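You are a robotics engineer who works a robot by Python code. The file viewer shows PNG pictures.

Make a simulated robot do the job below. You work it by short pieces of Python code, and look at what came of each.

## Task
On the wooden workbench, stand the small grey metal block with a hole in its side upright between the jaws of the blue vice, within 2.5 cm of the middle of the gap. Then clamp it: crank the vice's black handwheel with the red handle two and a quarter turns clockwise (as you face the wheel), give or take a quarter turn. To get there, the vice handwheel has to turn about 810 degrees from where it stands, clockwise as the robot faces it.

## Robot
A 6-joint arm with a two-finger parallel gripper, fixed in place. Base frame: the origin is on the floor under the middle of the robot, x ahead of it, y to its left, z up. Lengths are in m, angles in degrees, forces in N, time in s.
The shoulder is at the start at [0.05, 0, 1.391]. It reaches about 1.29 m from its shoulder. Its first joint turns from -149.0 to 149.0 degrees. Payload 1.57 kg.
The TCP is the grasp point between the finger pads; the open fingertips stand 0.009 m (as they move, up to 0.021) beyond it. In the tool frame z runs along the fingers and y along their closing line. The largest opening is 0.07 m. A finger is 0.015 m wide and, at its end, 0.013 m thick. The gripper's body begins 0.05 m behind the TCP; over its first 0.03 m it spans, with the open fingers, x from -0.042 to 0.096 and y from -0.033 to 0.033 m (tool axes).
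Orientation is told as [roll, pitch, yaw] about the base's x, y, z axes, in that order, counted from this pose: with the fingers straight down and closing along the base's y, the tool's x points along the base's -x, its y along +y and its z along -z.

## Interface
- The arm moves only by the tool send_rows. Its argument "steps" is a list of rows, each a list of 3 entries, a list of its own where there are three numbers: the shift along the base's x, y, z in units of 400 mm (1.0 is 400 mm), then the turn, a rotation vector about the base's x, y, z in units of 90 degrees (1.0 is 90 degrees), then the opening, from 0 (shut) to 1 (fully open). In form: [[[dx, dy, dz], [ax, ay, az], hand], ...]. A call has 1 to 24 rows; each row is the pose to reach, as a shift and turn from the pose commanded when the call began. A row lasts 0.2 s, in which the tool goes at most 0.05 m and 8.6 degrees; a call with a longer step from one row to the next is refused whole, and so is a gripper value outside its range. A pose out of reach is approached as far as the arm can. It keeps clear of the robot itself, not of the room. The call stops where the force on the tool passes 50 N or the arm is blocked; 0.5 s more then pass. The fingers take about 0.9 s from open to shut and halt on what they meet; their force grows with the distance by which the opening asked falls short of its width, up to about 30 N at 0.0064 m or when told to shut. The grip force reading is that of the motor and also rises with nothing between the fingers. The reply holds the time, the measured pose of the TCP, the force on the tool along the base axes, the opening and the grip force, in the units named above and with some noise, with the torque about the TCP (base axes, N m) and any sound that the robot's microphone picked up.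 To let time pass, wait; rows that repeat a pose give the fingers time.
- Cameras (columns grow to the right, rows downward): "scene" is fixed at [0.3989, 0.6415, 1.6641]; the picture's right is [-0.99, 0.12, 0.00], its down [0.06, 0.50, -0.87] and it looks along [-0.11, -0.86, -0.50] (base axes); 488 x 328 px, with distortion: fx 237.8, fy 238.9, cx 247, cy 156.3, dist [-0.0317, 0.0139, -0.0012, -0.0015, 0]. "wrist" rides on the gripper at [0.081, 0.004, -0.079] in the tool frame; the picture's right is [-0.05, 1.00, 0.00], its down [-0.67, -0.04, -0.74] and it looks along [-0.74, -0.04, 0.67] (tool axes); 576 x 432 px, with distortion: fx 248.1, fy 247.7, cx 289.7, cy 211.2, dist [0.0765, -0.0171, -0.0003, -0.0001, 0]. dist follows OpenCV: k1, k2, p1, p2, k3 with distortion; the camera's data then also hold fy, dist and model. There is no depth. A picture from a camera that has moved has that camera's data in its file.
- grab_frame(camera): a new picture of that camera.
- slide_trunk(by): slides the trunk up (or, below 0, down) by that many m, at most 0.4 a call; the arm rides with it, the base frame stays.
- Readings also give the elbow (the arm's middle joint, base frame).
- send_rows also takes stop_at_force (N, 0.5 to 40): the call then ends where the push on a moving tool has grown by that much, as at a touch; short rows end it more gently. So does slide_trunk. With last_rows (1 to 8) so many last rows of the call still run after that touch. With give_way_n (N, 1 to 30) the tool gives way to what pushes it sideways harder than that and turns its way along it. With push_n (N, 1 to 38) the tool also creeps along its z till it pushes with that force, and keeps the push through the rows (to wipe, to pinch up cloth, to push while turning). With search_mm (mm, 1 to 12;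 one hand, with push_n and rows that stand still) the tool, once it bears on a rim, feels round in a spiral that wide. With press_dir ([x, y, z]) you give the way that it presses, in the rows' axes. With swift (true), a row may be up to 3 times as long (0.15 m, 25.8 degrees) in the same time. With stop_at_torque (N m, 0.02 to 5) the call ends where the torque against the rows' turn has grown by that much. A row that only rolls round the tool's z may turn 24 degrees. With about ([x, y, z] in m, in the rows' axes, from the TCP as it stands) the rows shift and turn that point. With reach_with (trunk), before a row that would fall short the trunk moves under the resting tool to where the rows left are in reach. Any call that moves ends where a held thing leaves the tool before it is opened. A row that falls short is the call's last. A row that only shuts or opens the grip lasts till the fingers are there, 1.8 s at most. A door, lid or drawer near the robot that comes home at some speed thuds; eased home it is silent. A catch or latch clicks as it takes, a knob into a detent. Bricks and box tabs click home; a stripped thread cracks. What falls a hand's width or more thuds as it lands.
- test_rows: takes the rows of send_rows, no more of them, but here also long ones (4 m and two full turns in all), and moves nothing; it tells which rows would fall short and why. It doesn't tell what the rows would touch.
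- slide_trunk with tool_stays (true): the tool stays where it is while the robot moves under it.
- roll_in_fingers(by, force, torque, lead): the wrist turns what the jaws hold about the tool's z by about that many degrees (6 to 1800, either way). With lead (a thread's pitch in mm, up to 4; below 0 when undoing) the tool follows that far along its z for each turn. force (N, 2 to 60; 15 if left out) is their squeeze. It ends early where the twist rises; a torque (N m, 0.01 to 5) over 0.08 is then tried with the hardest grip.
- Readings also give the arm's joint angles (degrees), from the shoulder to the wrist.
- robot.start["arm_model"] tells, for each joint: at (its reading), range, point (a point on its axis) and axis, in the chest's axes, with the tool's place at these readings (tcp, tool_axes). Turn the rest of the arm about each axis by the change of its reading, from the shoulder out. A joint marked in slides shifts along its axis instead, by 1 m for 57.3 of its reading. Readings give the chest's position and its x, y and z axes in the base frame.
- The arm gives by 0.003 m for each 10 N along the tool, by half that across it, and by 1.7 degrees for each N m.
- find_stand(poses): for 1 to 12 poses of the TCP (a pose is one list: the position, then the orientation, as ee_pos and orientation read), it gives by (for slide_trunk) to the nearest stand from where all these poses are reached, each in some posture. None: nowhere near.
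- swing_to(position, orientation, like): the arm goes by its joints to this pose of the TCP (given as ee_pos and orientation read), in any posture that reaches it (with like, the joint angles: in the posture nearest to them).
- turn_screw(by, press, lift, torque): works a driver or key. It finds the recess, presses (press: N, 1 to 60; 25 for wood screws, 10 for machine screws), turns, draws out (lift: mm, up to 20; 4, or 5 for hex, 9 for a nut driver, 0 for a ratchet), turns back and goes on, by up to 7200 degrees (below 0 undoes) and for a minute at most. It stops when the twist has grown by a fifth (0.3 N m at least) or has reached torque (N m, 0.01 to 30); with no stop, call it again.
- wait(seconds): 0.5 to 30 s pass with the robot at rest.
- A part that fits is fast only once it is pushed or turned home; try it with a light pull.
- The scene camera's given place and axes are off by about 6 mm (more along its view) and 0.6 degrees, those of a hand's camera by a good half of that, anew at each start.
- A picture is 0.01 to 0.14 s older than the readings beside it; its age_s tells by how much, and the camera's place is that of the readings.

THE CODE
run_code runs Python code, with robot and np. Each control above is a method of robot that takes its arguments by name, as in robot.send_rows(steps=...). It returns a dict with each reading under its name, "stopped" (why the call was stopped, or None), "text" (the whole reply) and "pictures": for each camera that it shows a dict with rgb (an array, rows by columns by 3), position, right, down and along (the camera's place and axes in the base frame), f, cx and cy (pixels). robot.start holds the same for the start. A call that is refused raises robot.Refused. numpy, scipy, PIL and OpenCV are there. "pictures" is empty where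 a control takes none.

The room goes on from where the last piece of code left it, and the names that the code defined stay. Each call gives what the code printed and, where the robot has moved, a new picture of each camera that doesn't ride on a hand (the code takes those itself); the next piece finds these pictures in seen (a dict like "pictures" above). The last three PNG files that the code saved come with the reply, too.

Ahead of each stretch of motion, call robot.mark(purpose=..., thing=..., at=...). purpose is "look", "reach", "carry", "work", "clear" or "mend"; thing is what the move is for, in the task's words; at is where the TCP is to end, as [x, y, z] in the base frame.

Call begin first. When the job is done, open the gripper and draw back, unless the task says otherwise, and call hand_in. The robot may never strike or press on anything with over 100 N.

Request:
begin()

```text
The code runs in /workdir/runs/start0.
time: 0.0
ee_pos: [0.0529, -0.7318, 1.2059]
orientation: [-0.1, 0.0, -0.1]
wrist_force: [-0.2, 0.1, -0.3]
ft_torque: [0.03, 0.0, 0.02]
finger_gap: 0.0696
gripper_force: 0.1
joint angles: [89.7, 0.0, 7.2, 7.2, 0.0, -90.0, -89.7]
elbow: [0.0532, -0.6334, 1.389]
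trunk travel left (down, up): [-0.886, 0.084]
chest position: [0.0001, -0.0, 1.3902]
chest axes: [[1.0, 0.0001, 0.0001], [-0.0001, 1.0, 0.0], [-0.0001, 0.0, 1.0]]
at 0 s; pictures: scene
```

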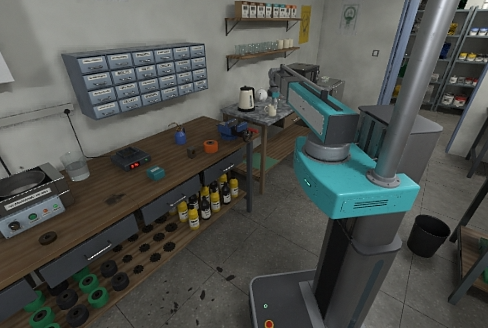

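```python
import numpy as np, cv2
from PIL import Image
s=robot.start
for k,v in s.items():
    if k not in('pictures',): print(k, v)
def save(p,name,scale=1,crop=None):
    im=Image.fromarray(p['rgb'])
    if crop: im=im.crop(crop)
    im=im.resize((int(im.width*scale),int(im.height*scale)),Image.LANCZOS); im.save(name)
sc=robot.grab_frame(camera='scene')['pictures']['scene']
w=robot.grab_frame(camera='wrist')['pictures']['wrist']
print({k:v for k,v in w.items() if k!='rgb'})
print({k:v for k,v in sc.items() if k!='rgb'})
save(sc,'a.png',3); save(w,'b.png',2); save(sc,'c.png',8,(160,80,300,180))
```

```text
stopped None
text time: 0.0
ee_pos: [0.0529, -0.7318, 1.2059]
orientation: [-0.1, 0.0, -0.1]
wrist_force: [-0.2, 0.1, -0.3]
ft_torque: [0.03, 0.0, 0.02]
finger_gap: 0.0696
gripper_force: 0.1
joint angles: [89.7, 0.0, 7.2, 7.2, 0.0, -90.0, -89.7]
elbow: [0.0532, -0.6334, 1.389]
trunk travel left (down, up): [-0.886, 0.084]
chest position: [0.0001, -0.0, 1.3902]
chest axes: [[1.0, 0.0001, 0.0001], [-0.0001, 1.0, 0.0], [-0.0001, 0.0, 1.0]]
time 0.0
ee_pos [0.0529, -0.7318, 1.2059]
orientation [-0.1, 0.0, -0.1]
wrist_force [-0.2, 0.1, -0.3]
ft_torque [0.03, 0.0, 0.02]
finger_gap 0.0696
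gripper_force 0.1
joint angles [89.7, 0.0, 7.2, 7.2, 0.0, -90.0, -89.7]
elbow [0.0532, -0.6334, 1.389]
trunk travel left (down, up) [-0.886, 0.084]
chest position [0.0001, -0.0, 1.3902]
chest axes [[1.0, 0.0001, 0.0001], [-0.0001, 1.0, 0.0], [-0.0001, 0.0, 1.0]]
arm_model {'at': [89.75, 0.0, 7.22, 7.22, 0.0, -90.0, -89.74], 'range': [[-147.0, 147.0], [0.0, 0.0], [0.0, 18.0], [0.0, 18.0], [-164.0, 164.0], [-115.0, 115.0], [-172.0, 172.0]], 'point': [[0.0501, 0.0001, -0.1099], [0.0501, 0.0001, 0.0001], [0.0523, -0.4859, 0.0002], [0.0529, -0.6319, 0.0002], [0.0529, -0.6319, 0.0002], [0.0534, -0.7319, 0.0002], [0.0534, -0.7319, -0.0648]], 'axis': [[-0.0001, 0.0, -1.0], [0.0, 0.0, 0.0], [0.0044, -1.0, 0.0001], [0.0044, -1.0, 0.0001], [0.0044, -1.0, 0.0001], [-1.0, -0.0044, 0.0002], [-0.0002, 0.0, -1.0]], 'slides': [False, False, True, True, False, False, False], 'tcp': [0.0533, -0.7319, -0.1859], 'tool_axes': [[-1.0, 0.0001, 0.0002], [0.0001, 1.0, 0.0], [-0.0002, 0.0, -1.0]]}
{'position': array([-0.028 , -0.7268,  1.2851]), 'right': array([5.330e-02, 9.986e-01, 1.000e-04]), 'down': array([ 0.6657, -0.0356,  0.7453]), 'along': array([ 0.7443, -0.0397, -0.6667]), 'f': 248.1, 'cx': 289.7, 'cy': 211.2, 'fy': 247.7, 'dist': array([ 0.0765, -0.0171, -0.0003, -0.0001,  0.    ]), 'model': 'radial', 'age_s': 0.118}
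{'position': array([0.3989, 0.6415, 1.6641]), 'right': array([-0.9926,  0.1213,  0.    ]), 'down': array([ 0.0606,  0.4958, -0.8663]), 'along': array([-0.1051, -0.8599, -0.4995]), 'f': 237.8, 'cx': 247.0, 'cy': 156.3, 'fy': 238.9, 'dist': array([-0.0317,  0.0139, -0.0012, -0.0015,  0.    ]), 'model': 'radial', 'age_s': 0.123}
at 0 s; pictures: a.png, b.png, c.png
```

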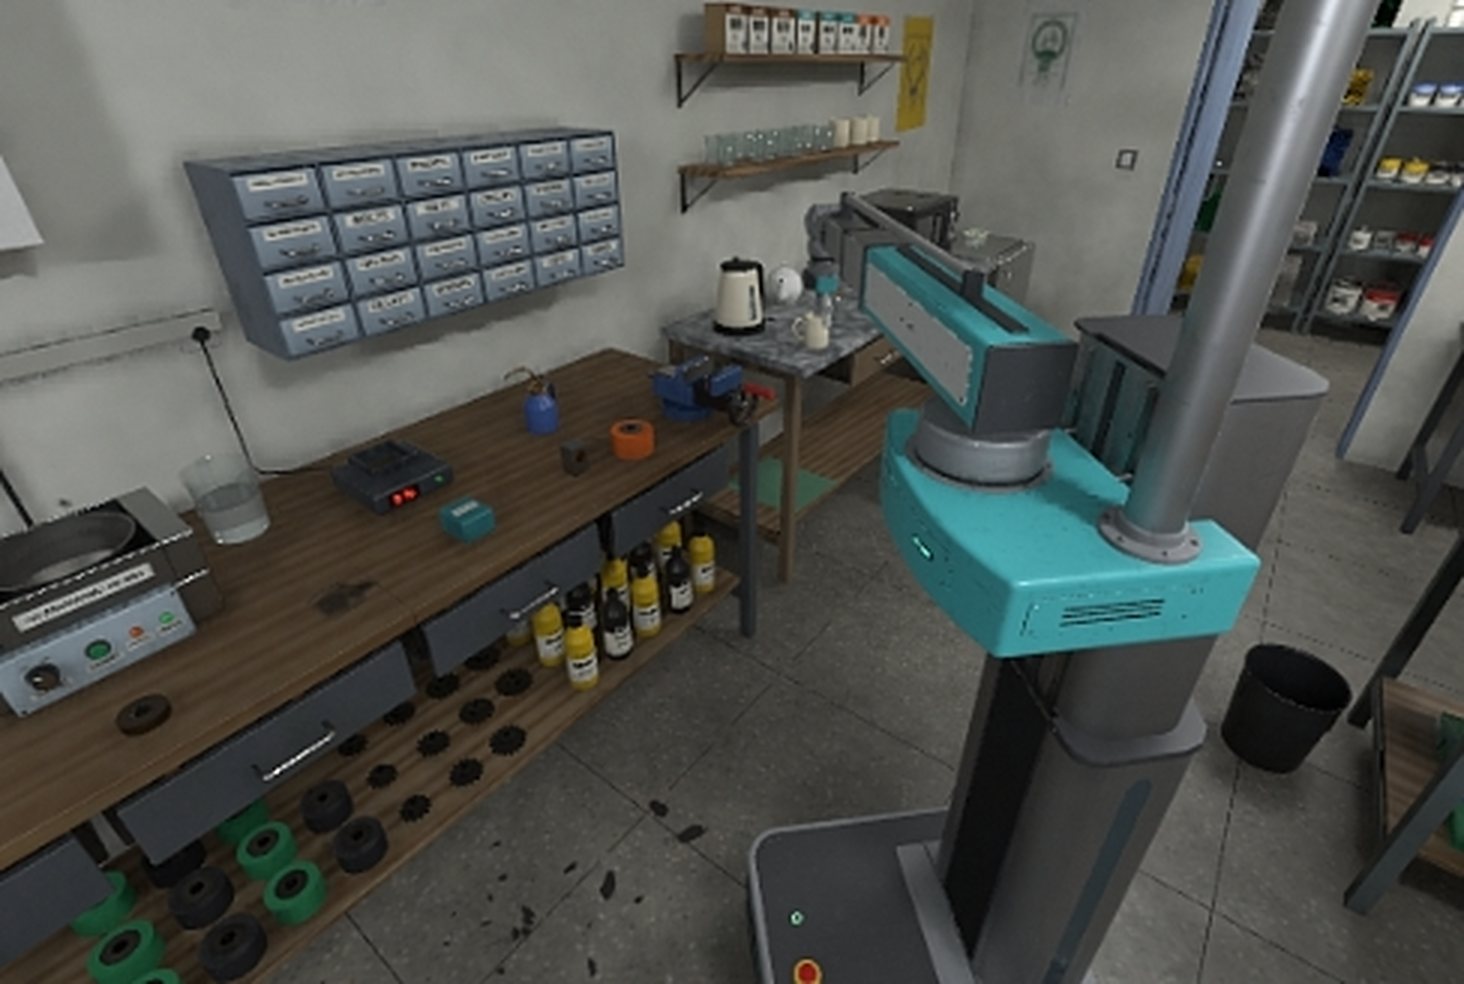

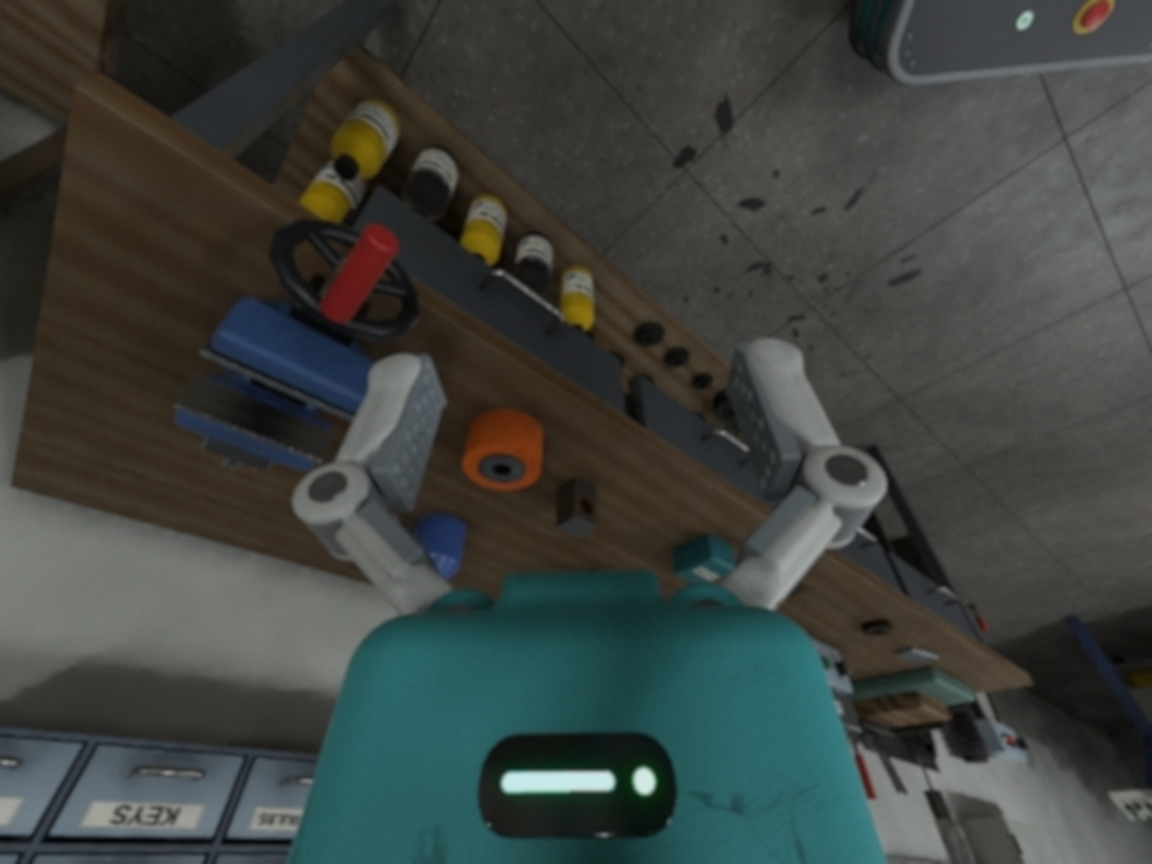

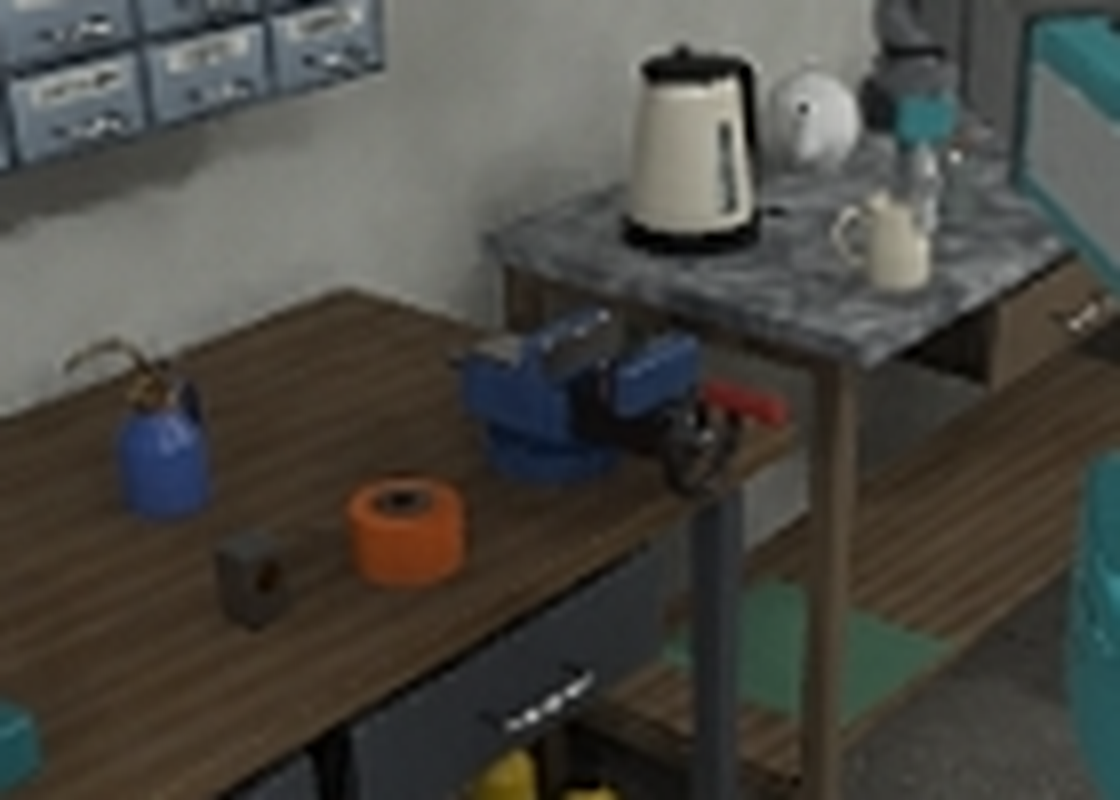

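```python
def ray(p,u,v):
    K=np.array([[p['f'],0,p['cx']],[0,p.get('fy',p['f']),p['cy']],[0,0,1]])
    x,y=cv2.undistortPointsIter(np.array([[[u,v]]],float),K,np.array(p['dist'],float),None,None,(3,50,1e-9))[0,0]
    d=x*p['right']+y*p['down']+p['along']; return np.array(p['position']),d/np.linalg.norm(d)
def proj(p,X):
    X=np.atleast_2d(np.array(X,float))-p['position']
    R=np.array([p['right'],p['down'],p['along']]); c=X@R.T
    K=np.array([[p['f'],0,p['cx']],[0,p.get('fy',p['f']),p['cy']],[0,0,1]])
    return cv2.projectPoints(c,np.zeros(3),np.zeros(3),K,np.array(p['dist'],float))[0][:,0]
def tri(*obs):
    A=np.zeros((3,3));b=np.zeros(3);rs=[ray(*o) for o in obs]
    for o,d in rs:
        M=np.eye(3)-np.outer(d,d);A+=M;b+=M@o
    X=np.linalg.solve(A,b)
    return X,[float(np.linalg.norm(np.cross(X-o,d))) for o,d in rs]
def onz(p,u,v,z):
    o,d=ray(p,u,v);return o+d*(z-o[2])/d[2]
def avg(cam,n=8):
    ps=[robot.grab_frame(camera=cam)['pictures'][cam] for _ in range(n)]
    p=dict(ps[-1]); p['rgb']=np.mean([q['rgb'].astype(float) for q in ps],0).round().astype(np.uint8)
    for k in('position','right','down','along'): p[k]=np.mean([q[k] for q in ps],0)
    return p
from PIL import ImageDraw
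def zoom(p,name,crop,sc=8,gain=1.0,pts=None,step=10,gamma=1.0,lines=None):
    a=np.clip(255*(p['rgb']/255.*gain)**gamma,0,255).astype(np.uint8)
    im=Image.fromarray(a).crop(crop); im=im.resize((im.width*sc,im.height*sc),Image.BICUBIC)
    d=ImageDraw.Draw(im)
    T=lambda u,v:((u-crop[0]+.5)*sc,(v-crop[1]+.5)*sc)
    for u in range((crop[0]//step+1)*step,crop[2],step):
        x,_=T(u,0); d.line([x,0,x,8],fill='yellow'); d.text((x+2,8),str(u),fill='yellow')
        for v in range((crop[1]//step+1)*step,crop[3],step):
            x,y=T(u,v); d.rectangle([x-.5,y-.5,x+.5,y+.5],fill='yellow')
    for v in range((crop[1]//step+1)*step,crop[3],step):
        _,y=T(0,v); d.line([0,y,8,y],fill='yellow'); d.text((10,y-5),str(v),fill='yellow')
    if pts is not None:
        for u,v in pts:
            x,y=T(u,v); d.ellipse([x-2,y-2,x+2,y+2],fill='lime')
    if lines is not None:
        for L in lines: d.line([T(u,v) for u,v in L],fill='lime')
    im.save(name)
S0=avg('scene',12);W0=avg('wrist',12)
zoom(S0,'a.png',(175,108,270,168),14,gamma=.65,step=5)
zoom(W0,'b.png',(75,95,225,245),7,gamma=.65)
zoom(W0,'c.png',(220,195,320,285),10,gamma=.65)
```

```text
at 0 s; pictures: a.png, b.png, c.png
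```

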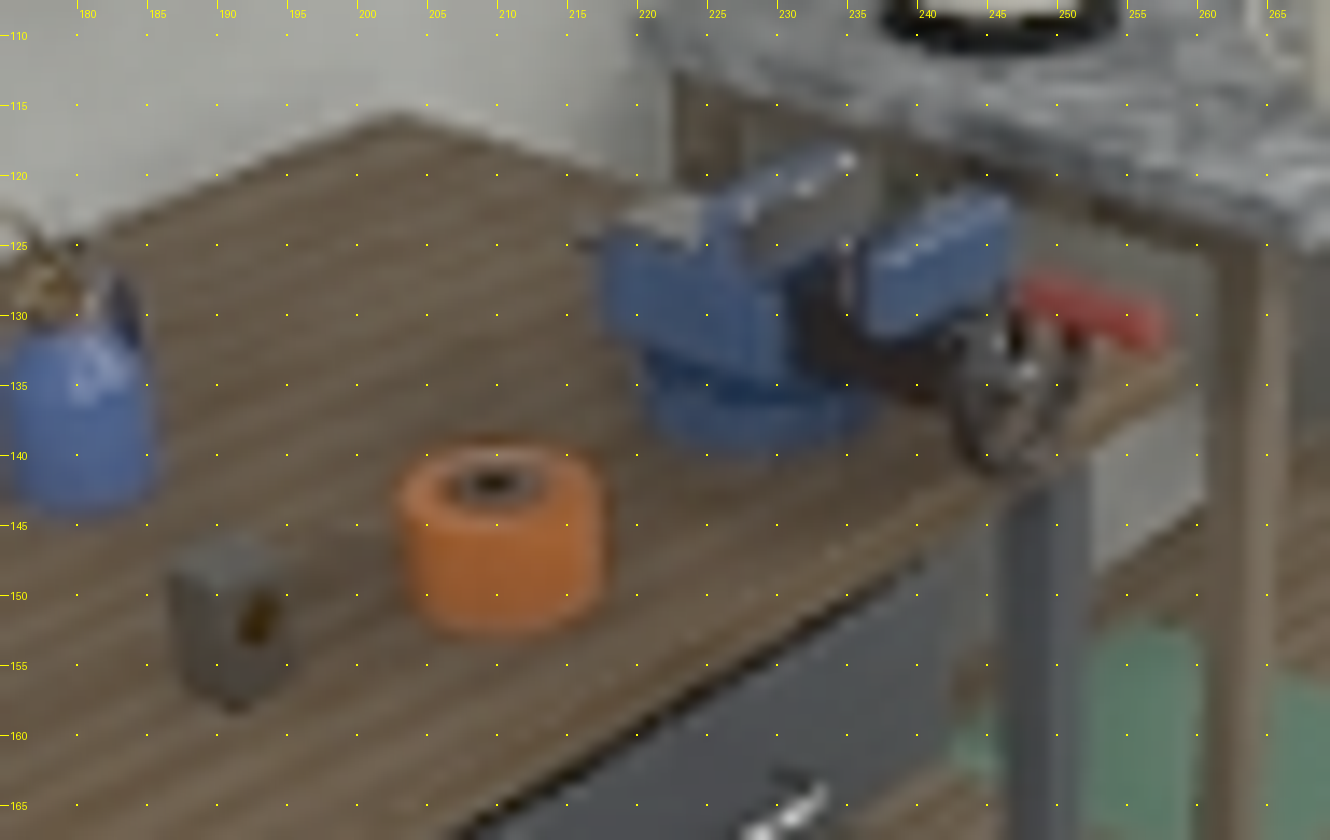

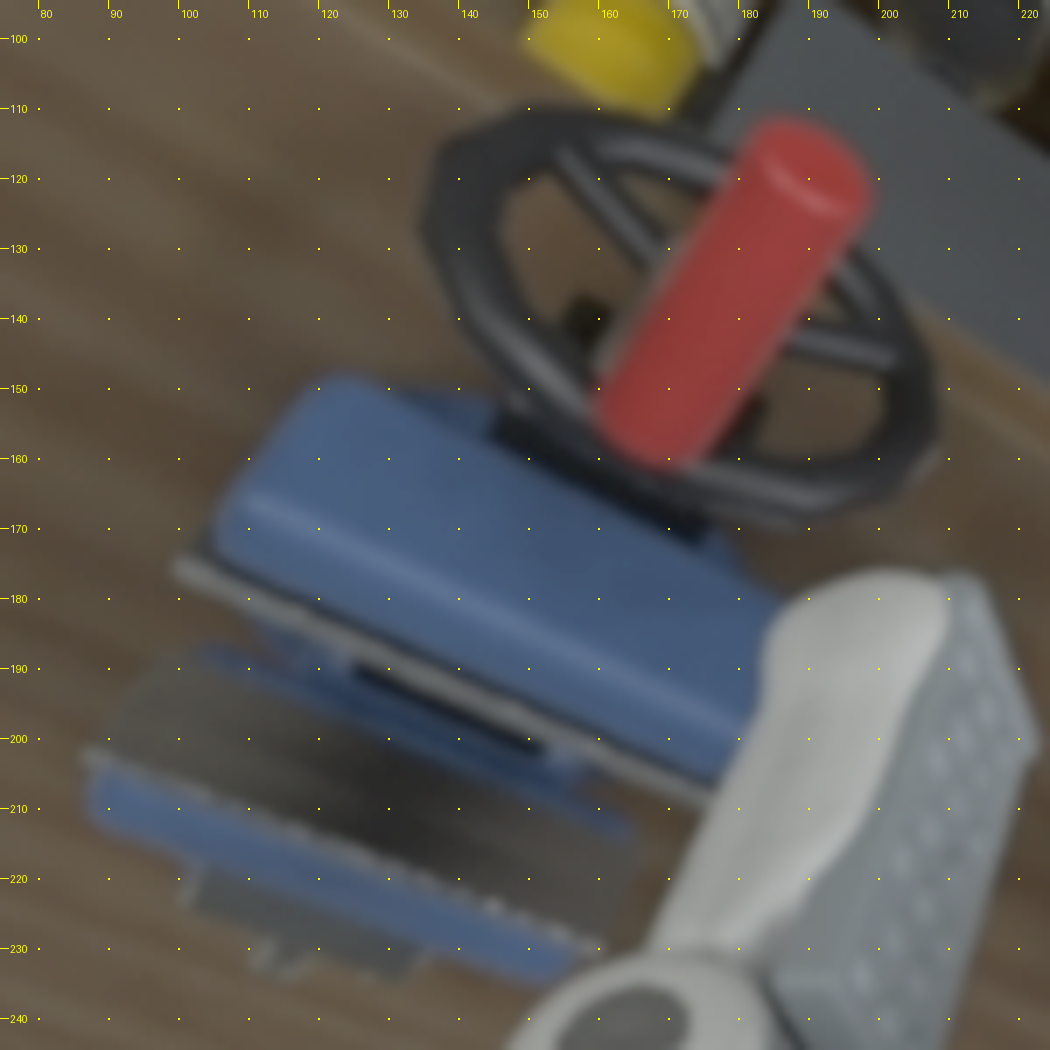

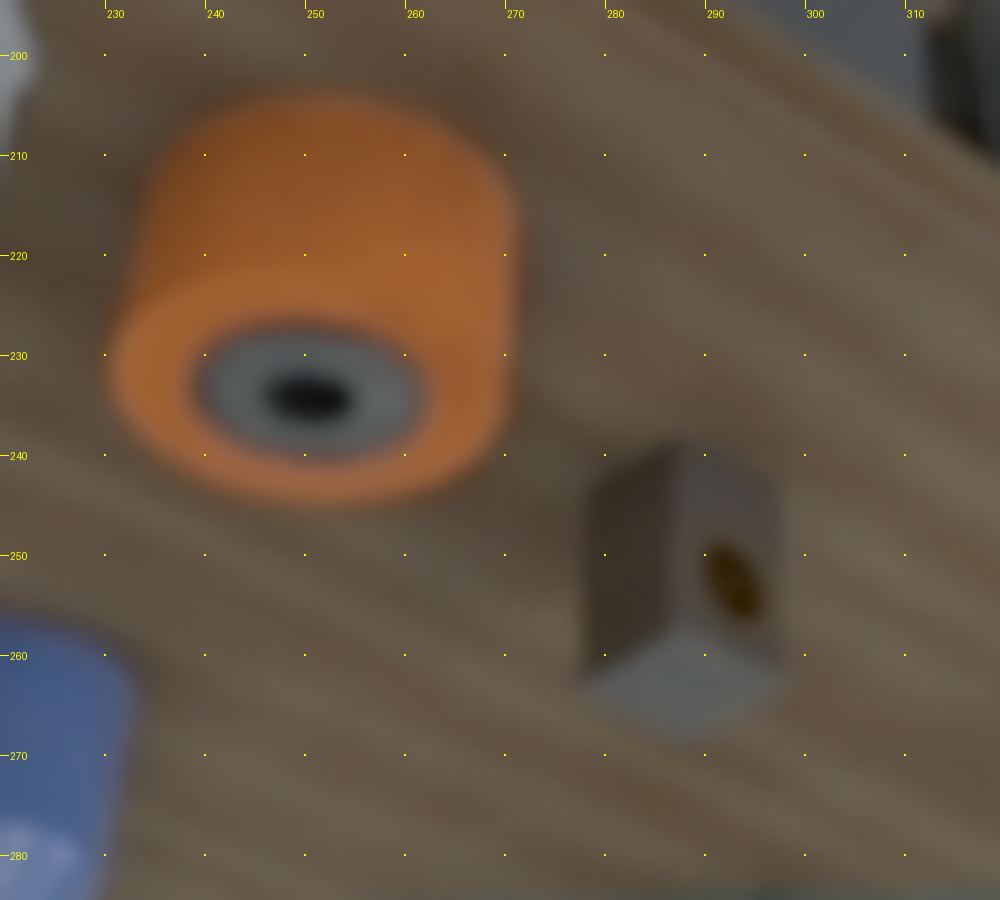

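```python
np.set_printoptions(precision=4,suppress=True,linewidth=150)
for n,a,b in [('orange top',(209.7,142),(250.4,234.3)),('block top',(190.6,147.7),(287.8,263.2)),('hole',(192.9,151.7),(292.8,252.6)),
 ('handle end',(256.8,131),(190.3,118.5)),('handle base',(247.6,128.7),(167.5,155)),('fixed jaw far top',(236.3,118.6),(86.5,202)),('fixed jaw near top',(227.8,123.3),(160.5,230)),
 ('mov far top',(243.5,120.8),(99,176)),('bench far corner',(203,115.6),(7,242.5)),('bench front corner',(259.5,133),(38,43))]:
    print(n,*tri((S0,*a),(W0,*b)))
zoom(W0,'a.png',(0,0,576,432),2,gamma=.7,step=50)
```

```text
orange top [ 0.4725 -0.8546  0.9194] [0.007815759497939067, 0.007815759497938947]
block top [ 0.596  -0.7674  0.9305] [0.00573684405776504, 0.00573684405776505]
hole [ 0.5818 -0.7529  0.9065] [0.0070820641592188585, 0.007082064159218846]
handle end [ 0.1377 -0.8688  0.9789] [0.009201523827292748, 0.009201523827292914]
handle base [ 0.1963 -0.9268  0.973 ] [0.009442109299854956, 0.009442109299855112]
fixed jaw far top [ 0.2674 -1.0841  0.9932] [0.00770861271554172, 0.007708612715541357]
fixed jaw near top [ 0.3388 -0.9914  0.9983] [0.004791658459041848, 0.004791658459042154]
mov far top [ 0.2159 -1.0318  0.9925] [0.00902657197047258, 0.009026571970472607]
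bench far corner [ 0.5539 -1.5705  0.8528] [0.006123215462181378, 0.0061232154621811774]
bench front corner [ 0.0794 -1.0897  0.8626] [0.007252596144518585, 0.007252596144518418]
at 0 s; pictures: a.png
```

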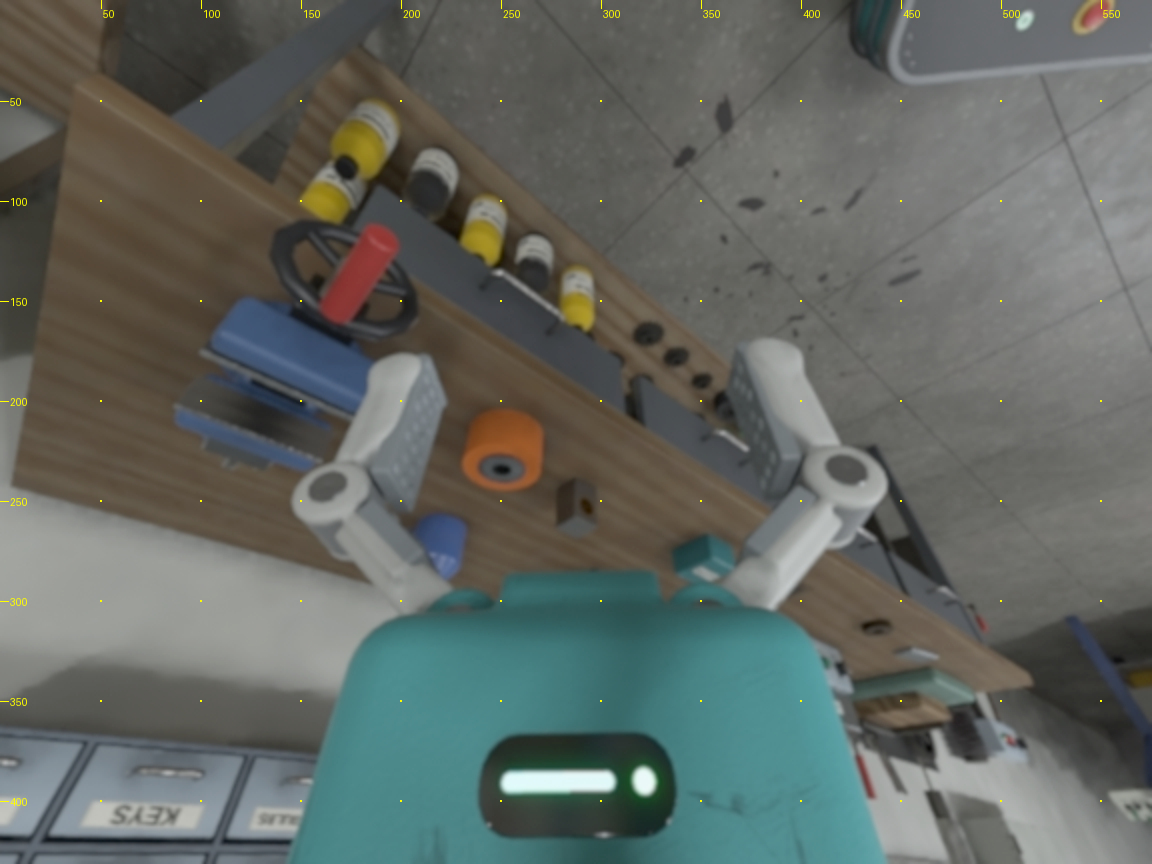

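```python
from scipy.spatial.transform import Rotation as Rot, Slerp
R0=np.diag([-1.,1,-1])
def Rof(o): return Rot.from_euler('xyz',o,degrees=True)
cur={'p':np.array(s['ee_pos']),'R':Rof([0,0,0]),'h':1.0}
def rows_from(poses):
    return [[list(map(float,(p-cur['p'])/.4)),list(map(float,(R*cur['R'].inv()).as_rotvec(degrees=True)/90)),float(h)] for p,R,h in poses]
for P,o in [([.3,-.75,1.206],[0,0,-20]),([.3,-.75,1.18],[0,0,-20]),([.3,-.75,1.13],[0,0,-20]),([.596,-.767,1.03],[0,0,-45]),([.596,-.767,.91],[0,0,-45])]:
    print(P,robot.test_rows(steps=rows_from([(np.array(P),Rof(o),1)]))['text'])
print(robot.find_stand(poses=[[.596,-.767,.91,0,0,-45]]))
print(robot.find_stand(poses=[[.596,-.767,.91,0,0,-45],[.596,-.767,1.05,0,0,-45],[.28,-1.01,.99,0,0,-45]]))
for z in (.92,.93):
  print([onz(W0,u,v,z) for u,v in [(287,257.3),(298,262.5),(288.5,269),(277.6,263.3)]])
for z in (.86,.87):
  print([onz(W0,u,v,z) for u,v in [(287.5,238.5),(297.5,243.5),(278,244)]])
```

```text
[0.3, -0.75, 1.206] every row is in reach
[0.3, -0.75, 1.18] would fall short: row 1 (row 1: the arm can't take that pose from this posture; short by 0.224 m and 18.0 degrees; no clear posture reaches the last pose from here; with reach_with the robot looks for a place from which the rows are in reach)
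[0.3, -0.75, 1.13] would fall short: row 1 (row 1: the arm can't take that pose from this posture; short by 0.255 m and 20.0 degrees; no clear posture reaches the last pose from here; with reach_with the robot looks for a place from which the rows are in reach)
[0.596, -0.767, 1.03] would fall short: row 1 (row 1: the arm can't take that pose from this posture; short by 0.568 m and 44.0 degrees; no clear posture reaches the last pose from here; with reach_with the robot looks for a place from which the rows are in reach)
[0.596, -0.767, 0.91] would fall short: row 1 (row 1: the arm can't take that pose from this posture; short by 0.617 m and 45.0 degrees; no clear posture reaches the last pose from here; with reach_with the robot looks for a place from which the rows are in reach)
{'stopped': None, 'text': 'by: None', 'by': None, 'pictures': {}}
{'stopped': None, 'text': 'by: None', 'by': None, 'pictures': {}}
[array([ 0.5713, -0.7663,  0.92  ]), array([ 0.601 , -0.7366,  0.92  ]), array([ 0.637 , -0.7659,  0.92  ]), array([ 0.6023, -0.7952,  0.92  ])]
[array([ 0.5549, -0.7652,  0.93  ]), array([ 0.5838, -0.7363,  0.93  ]), array([ 0.6188, -0.7648,  0.93  ]), array([ 0.585 , -0.7934,  0.93  ])]
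[array([ 0.5662, -0.7649,  0.86  ]), array([ 0.5934, -0.7365,  0.86  ]), array([ 0.5929, -0.7952,  0.86  ])]
[array([ 0.5522, -0.7641,  0.87  ]), array([ 0.5788, -0.7363,  0.87  ]), array([ 0.5783, -0.7936,  0.87  ])]
at 0 s; pictures: scene
```

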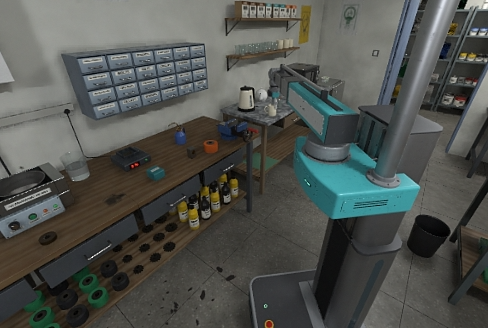

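```python
for dz in (-.002,-.005,-.01,-.02,-.03,-.05,.005,.01,.02,.03,.05):
    print(dz,robot.test_rows(steps=[[[0,0,dz/.4],[0,0,0],1]])['text'])
print(robot.test_rows(steps=[[[0,0,-.005*i/.4],[0,0,0],1] for i in range(1,25)])['text'])
for z in (.9,.9059,.91,.92,.93,.95,1.0,1.0059,1.1059,1.2059):
    print(z,robot.find_stand(poses=[[.596,-.767,z,0,0,-45]])['text'])
print([m for m in dir(robot) if not m.startswith('_')])
```

```text
-0.002 every row is in reach
-0.005 would fall short: row 1 (row 1: the arm can't take that pose from this posture; short by 0.005 m and 0.0 degrees; no clear posture reaches the last pose from here; with reach_with the robot looks for a place from which the rows are in reach)
-0.01 would fall short: row 1 (row 1: the arm can't take that pose from this posture; short by 0.01 m and 0.0 degrees; no clear posture reaches the last pose from here; with reach_with the robot looks for a place from which the rows are in reach)
-0.02 would fall short: row 1 (row 1: the arm can't take that pose from this posture; short by 0.02 m and 0.0 degrees; no clear posture reaches the last pose from here; with reach_with the robot looks for a place from which the rows are in reach)
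-0.03 would fall short: row 1 (row 1: the arm can't take that pose from this posture; short by 0.03 m and 0.0 degrees; no clear posture reaches the last pose from here; with reach_with the robot looks for a place from which the rows are in reach)
-0.05 would fall short: row 1 (row 1: the arm can't take that pose from this posture; short by 0.049 m and 0.0 degrees; the last pose is in reach with the trunk moved by -0.05 m; with reach_with the robot looks for a place from which the rows are in reach)
0.005 would fall short: row 1 (row 1: the arm can't take that pose from this posture; short by 0.005 m and 0.0 degrees; no clear posture reaches the last pose from here; it does with the tool turned by [-15.0, 0.0, 0.0] degrees about the base axes; with reach_with the robot looks for a place from which the rows are in reach)
0.01 would fall short: row 1 (row 1: the arm can't take that pose from this posture; short by 0.01 m and 0.0 degrees; no clear posture reaches the last pose from here; with reach_with the robot looks for a place from which the rows are in reach)
0.02 would fall short: row 1 (row 1: the arm can't take that pose from this posture; short by 0.02 m and 0.0 degrees; no clear posture reaches the last pose from here; with reach_with the robot looks for a place from which the rows are in reach)
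0.03 would fall short: row 1 (row 1: the arm can't take that pose from this posture; short by 0.03 m and 0.0 degrees; no clear posture reaches the last pose from here; with reach_with the robot looks for a place from which the rows are in reach)
0.05 would fall short: row 1 (row 1: the arm can't take that pose from this posture; short by 0.051 m and 0.0 degrees; the last pose is in reach with the trunk moved by 0.05 m; with reach_with the robot looks for a place from which the rows are in reach)
would fall short: row 1, 2, 3, 4, 5, 6, 7, 8, 9, 10, 11, 12, 13, 14, 15, 16, 17, 18, 19, 20, 21, 22, 23, 24 (row 1: the arm can't take that pose from this posture; short by 0.005 m and 0.0 degrees; no clear posture reaches the last pose from here; with reach_with the robot looks for a place from which the rows are in reach)
0.9 by: None
0.9059 by: -0.3
0.91 by: None
0.92 by: None
0.93 by: None
0.95 by: None
1.0 by: None
1.0059 by: -0.2
1.1059 by: -0.1
1.2059 by: 0.0
['Refused', 'start']
at 0 s; pictures: scene
```

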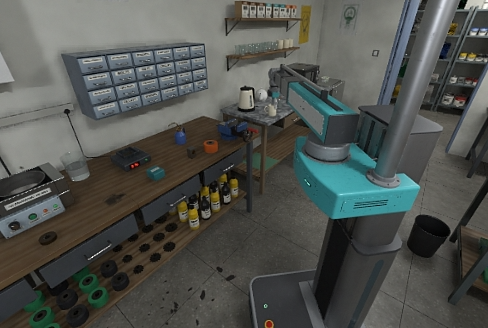

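```python
def show(r):
    print({k:r[k] for k in('stopped','time','ee_pos','orientation','wrist_force','ft_torque','finger_gap','gripper_force','joint angles','chest position') if k in r})
robot.mark(purpose='reach',thing='small grey metal block',at=[0.596,-0.766,0.91])
r=robot.slide_trunk(by=-0.15); show(r)
cur['p']=cur['p']+[0,0,-.15]
W1=avg('wrist',10); print(W1['position'])
zoom(W1,'a.png',(0,0,576,432),2,gamma=.7,step=50)
```

```text
{'stopped': None, 'time': 2.2, 'ee_pos': [0.0531, -0.7321, 1.055], 'orientation': [-0.1, 0.0, -0.1], 'wrist_force': [0.7, 0.7, 0.3], 'ft_torque': [-0.03, 0.0, 0.01], 'finger_gap': 0.0696, 'gripper_force': 0.0, 'joint angles': [89.7, 0.0, 7.2, 7.2, 0.0, -90.0, -89.7], 'chest position': [-0.0003, -0.0012, 1.2405]}
[-0.0278 -0.7274  1.1354]
at 2 s; pictures: scene, a.png
```

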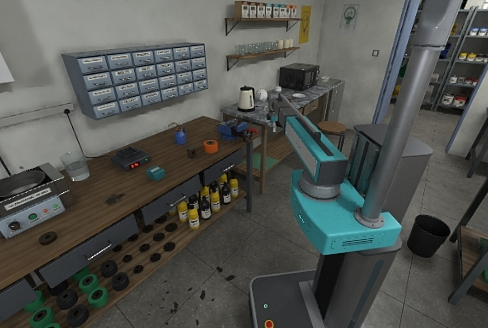

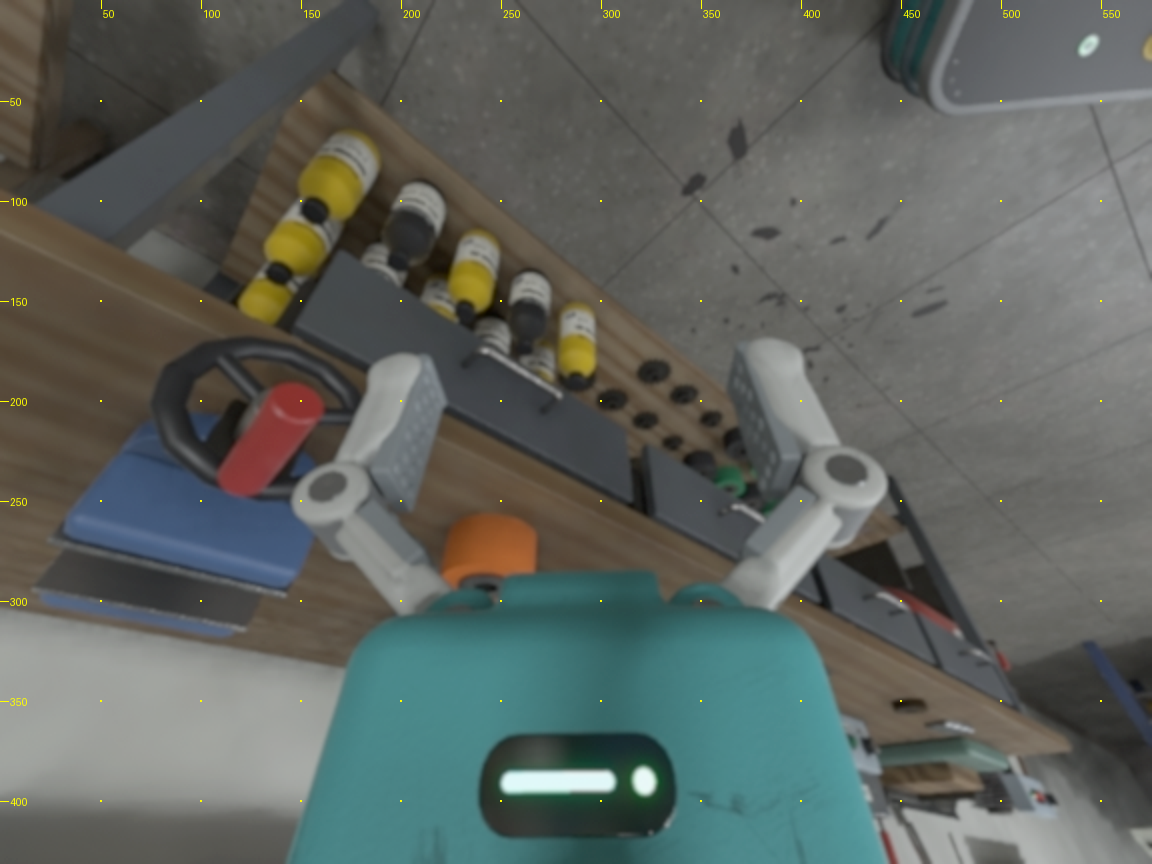

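```python
zoom(W1,'a.png',(5,235,165,330),9,gamma=.65)
zoom(W1,'b.png',(65,155,195,265),10,gamma=.65)
```

```text
at 2 s; pictures: a.png, b.png
```

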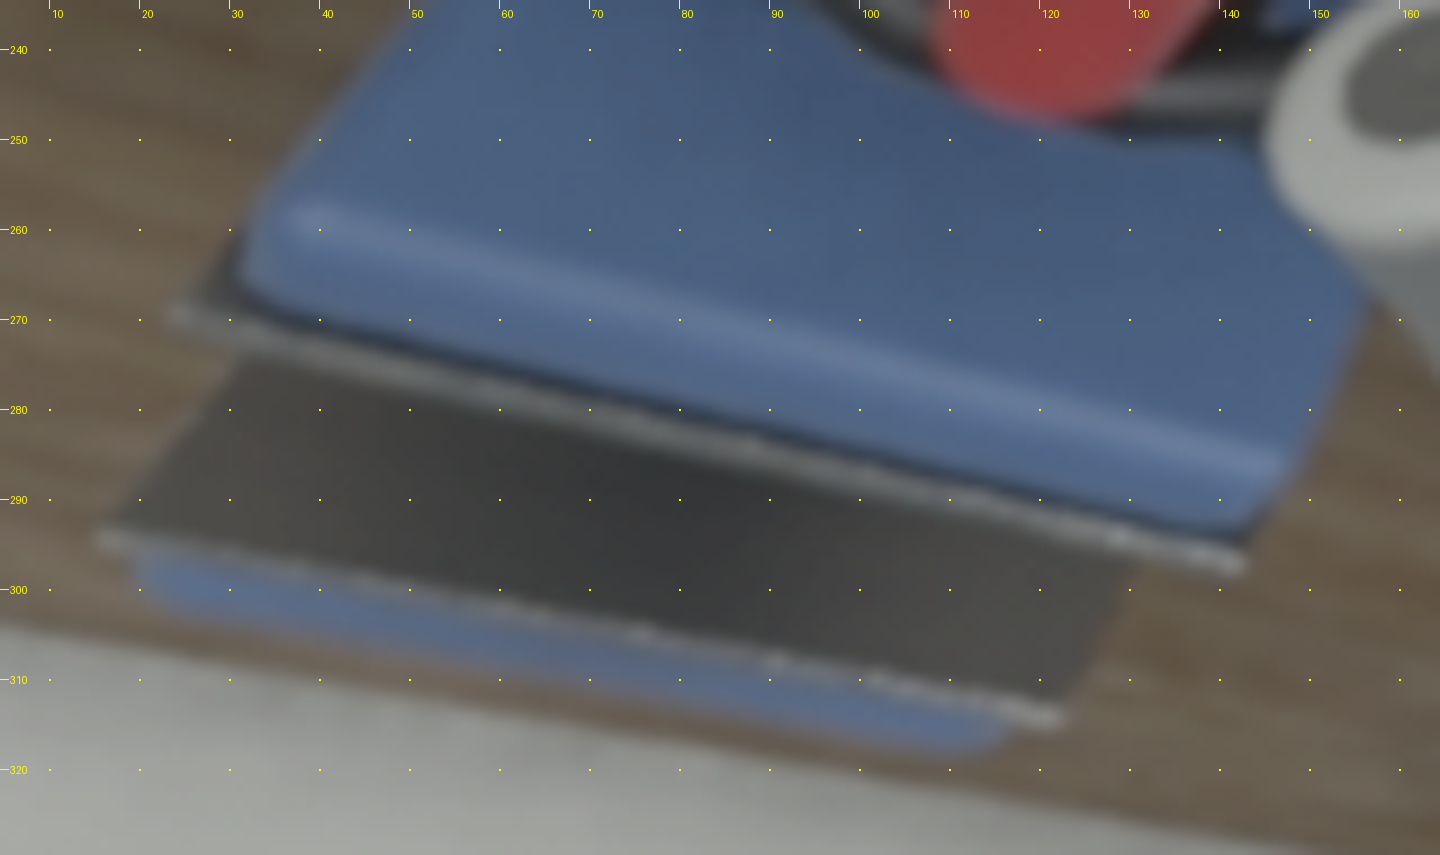

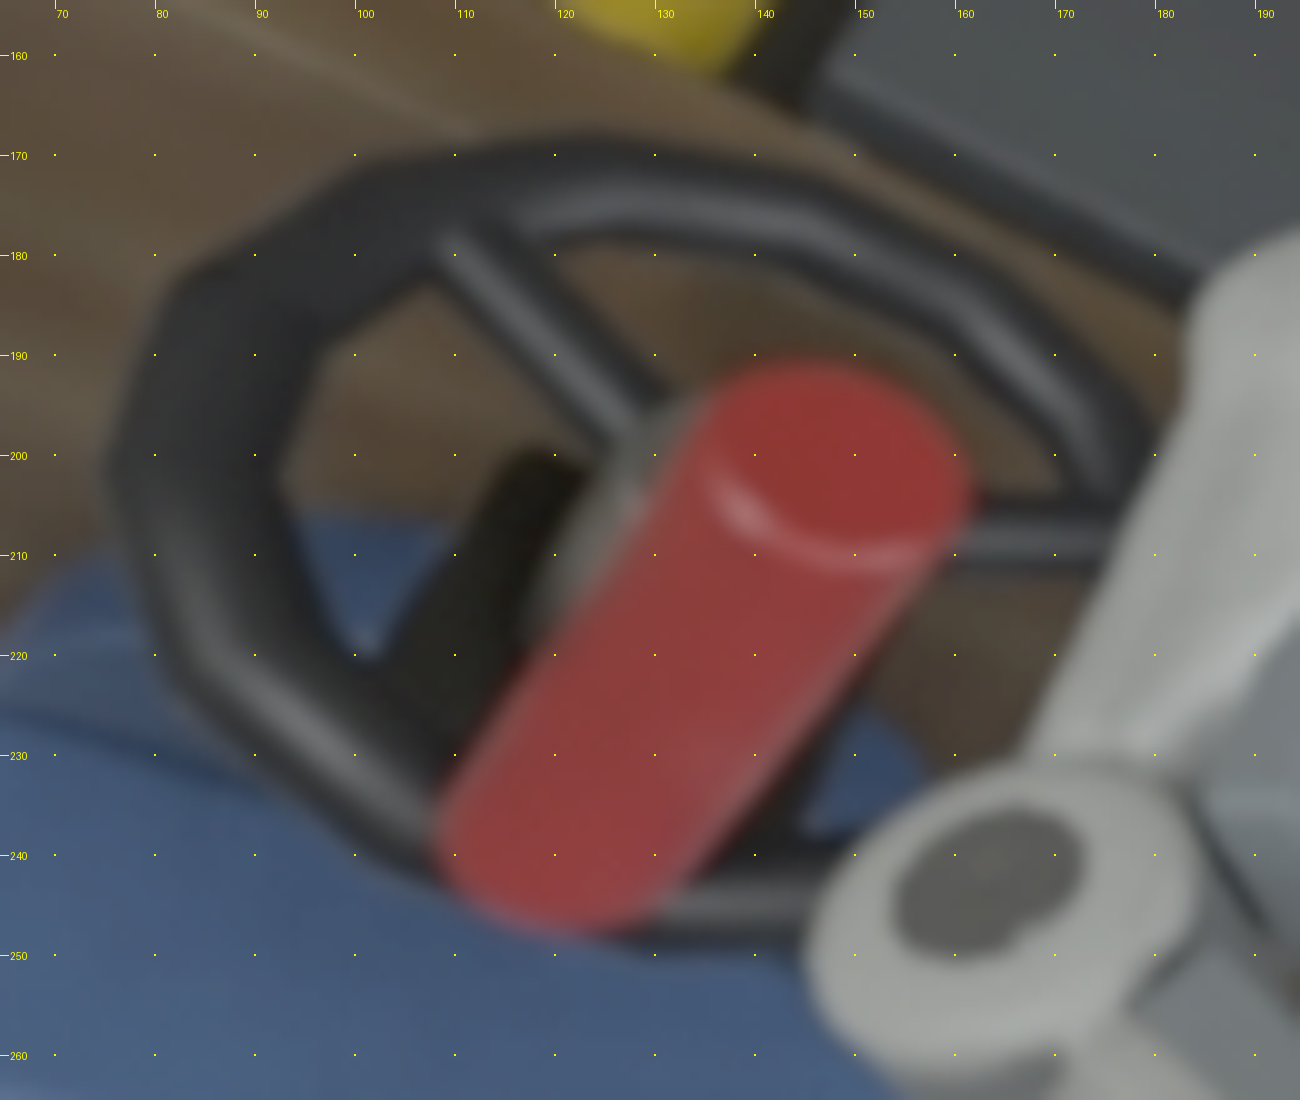

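```python
A=np.array([1,-1,0])/2**.5; B=np.array([1,1,0])/2**.5; Z=np.array([0,0,1.])
M=np.array([A,B,Z])
def ab(X): return M@X
def xyz(a,b,z): return M.T@np.array([a,b,z])
for n,a,b in [('handle end',(190.3,118.3),(147.8,200.5)),('handle base',(167.7,155),(120.7,238.5)),('fix far',(86.3,202.3),(15,294.2)),('fix near',(160.7,230),(122.7,314.3)),('mov far',(99,175.5),(23,269.3))]:
    X,e=tri((W0,*a),(W1,*b)); print(n,X,ab(X),e)
for z in(.985,.99,.995): print(ab(onz(W1,143,297.3,z)))
```

```text
handle end [ 0.1299 -0.8649  0.9749] [ 0.7034 -0.5197  0.9749] [0.00011809630754740767, 0.0001180963075475926]
handle base [ 0.1826 -0.917   0.9773] [ 0.7775 -0.5193  0.9773] [0.0006269811678959356, 0.0006269811678960568]
fix far [ 0.2499 -1.0646  1.0017] [ 0.9295 -0.576   1.0017] [0.0002512954596496153, 0.0002512954596496254]
fix near [ 0.3275 -0.9831  1.0016] [ 0.9267 -0.4636  1.0016] [0.00035539678405056217, 0.0003553967840506402]
mov far [ 0.1987 -1.014   0.9996] [ 0.8575 -0.5765  0.9996] [0.00040983717975324633, 0.00040983717975300233]
[ 0.8954 -0.4544  0.985 ]
[ 0.8821 -0.4571  0.99  ]
[ 0.8688 -0.4597  0.995 ]
at 2 s; pictures: none, as the robot has not moved
```

```python
def ease(n,ramp=2):
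    v=np.array([min(1,(i+1)/(ramp+1),(n-i)/(ramp+1)) for i in range(n)]); return np.cumsum(v)/v.sum()
def line(p,R,h,n,ramp=2):
    sl=Slerp([0,1],Rot.concatenate([cur['R'],R]))
    return [(cur['p']+(np.array(p)-cur['p'])*t,sl(min(t,1)),cur['h']+(h-cur['h'])*min(t,1)) for t in ease(n,ramp)]
def send(poses,**k):
    rows=rows_from(poses)
    t=robot.test_rows(steps=rows)['text']
    if 'every row' not in t: print('TEST',t); raise RuntimeError('not sent')
    r=robot.send_rows(steps=rows,**k); show(r)
    if r['stopped'] is None: cur['p'],cur['R'],cur['h']=np.array(poses[-1][0]),poses[-1][1],poses[-1][2]
    else: print(r['text'])
    return r
def trunk(by,**k):
    r=robot.slide_trunk(by=float(by),**k); show(r)
    if r['stopped'] is None: cur['p']=cur['p']+[0,0,by]
    else: print(r['text'])
    return r
Rg=Rof([0,0,-45])
cur['p']=np.array([0.053,-0.732,1.0555])
r=send(line(xyz(.72,-.335,cur['p'][2]),Rg,1,8))
W2=avg('wrist',10)
zoom(W2,'a.png',(0,0,576,432),2,gamma=.7,step=50)
```

```text
{'stopped': None, 'time': 4.4, 'ee_pos': [0.2733, -0.7461, 1.0549], 'orientation': [-0.2, 0.2, -45.1], 'wrist_force': [-0.1, 0.0, 0.3], 'ft_torque': [-0.01, -0.02, 0.0], 'finger_gap': 0.0696, 'gripper_force': 0.0, 'joint angles': [73.3, 0.0, 8.6, 8.6, -0.2, -90.1, -28.4], 'chest position': [-0.0001, -0.0013, 1.2405]}
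at 4 s; pictures: scene, a.png
```

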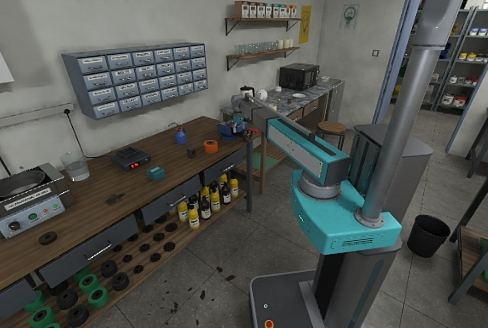

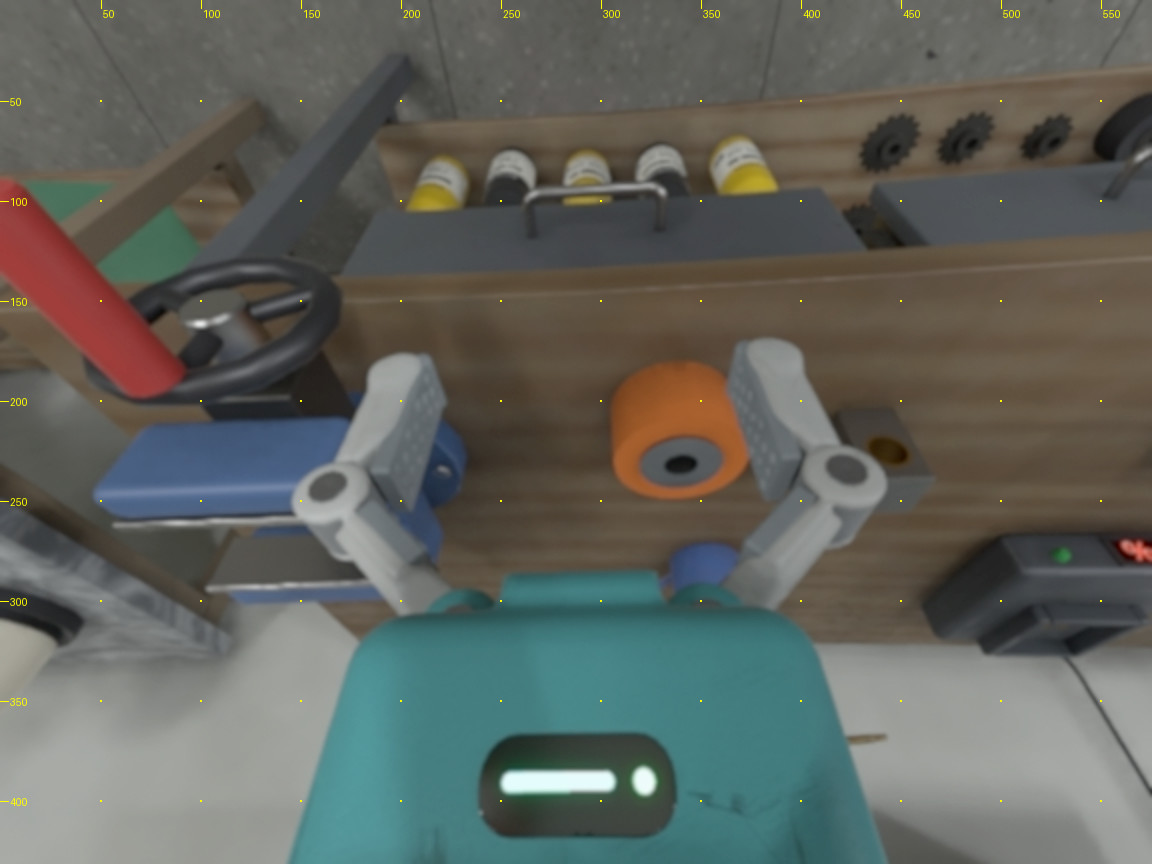

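```python
zoom(W2,'a.png',(0,80,190,225),7,gamma=.65)
zoom(W2,'b.png',(35,190,245,315),7,gamma=.65)
zoom(W2,'c.png',(405,190,480,265),12,gamma=.65,step=5)
```

```text
at 4 s; pictures: a.png, b.png, c.png
```

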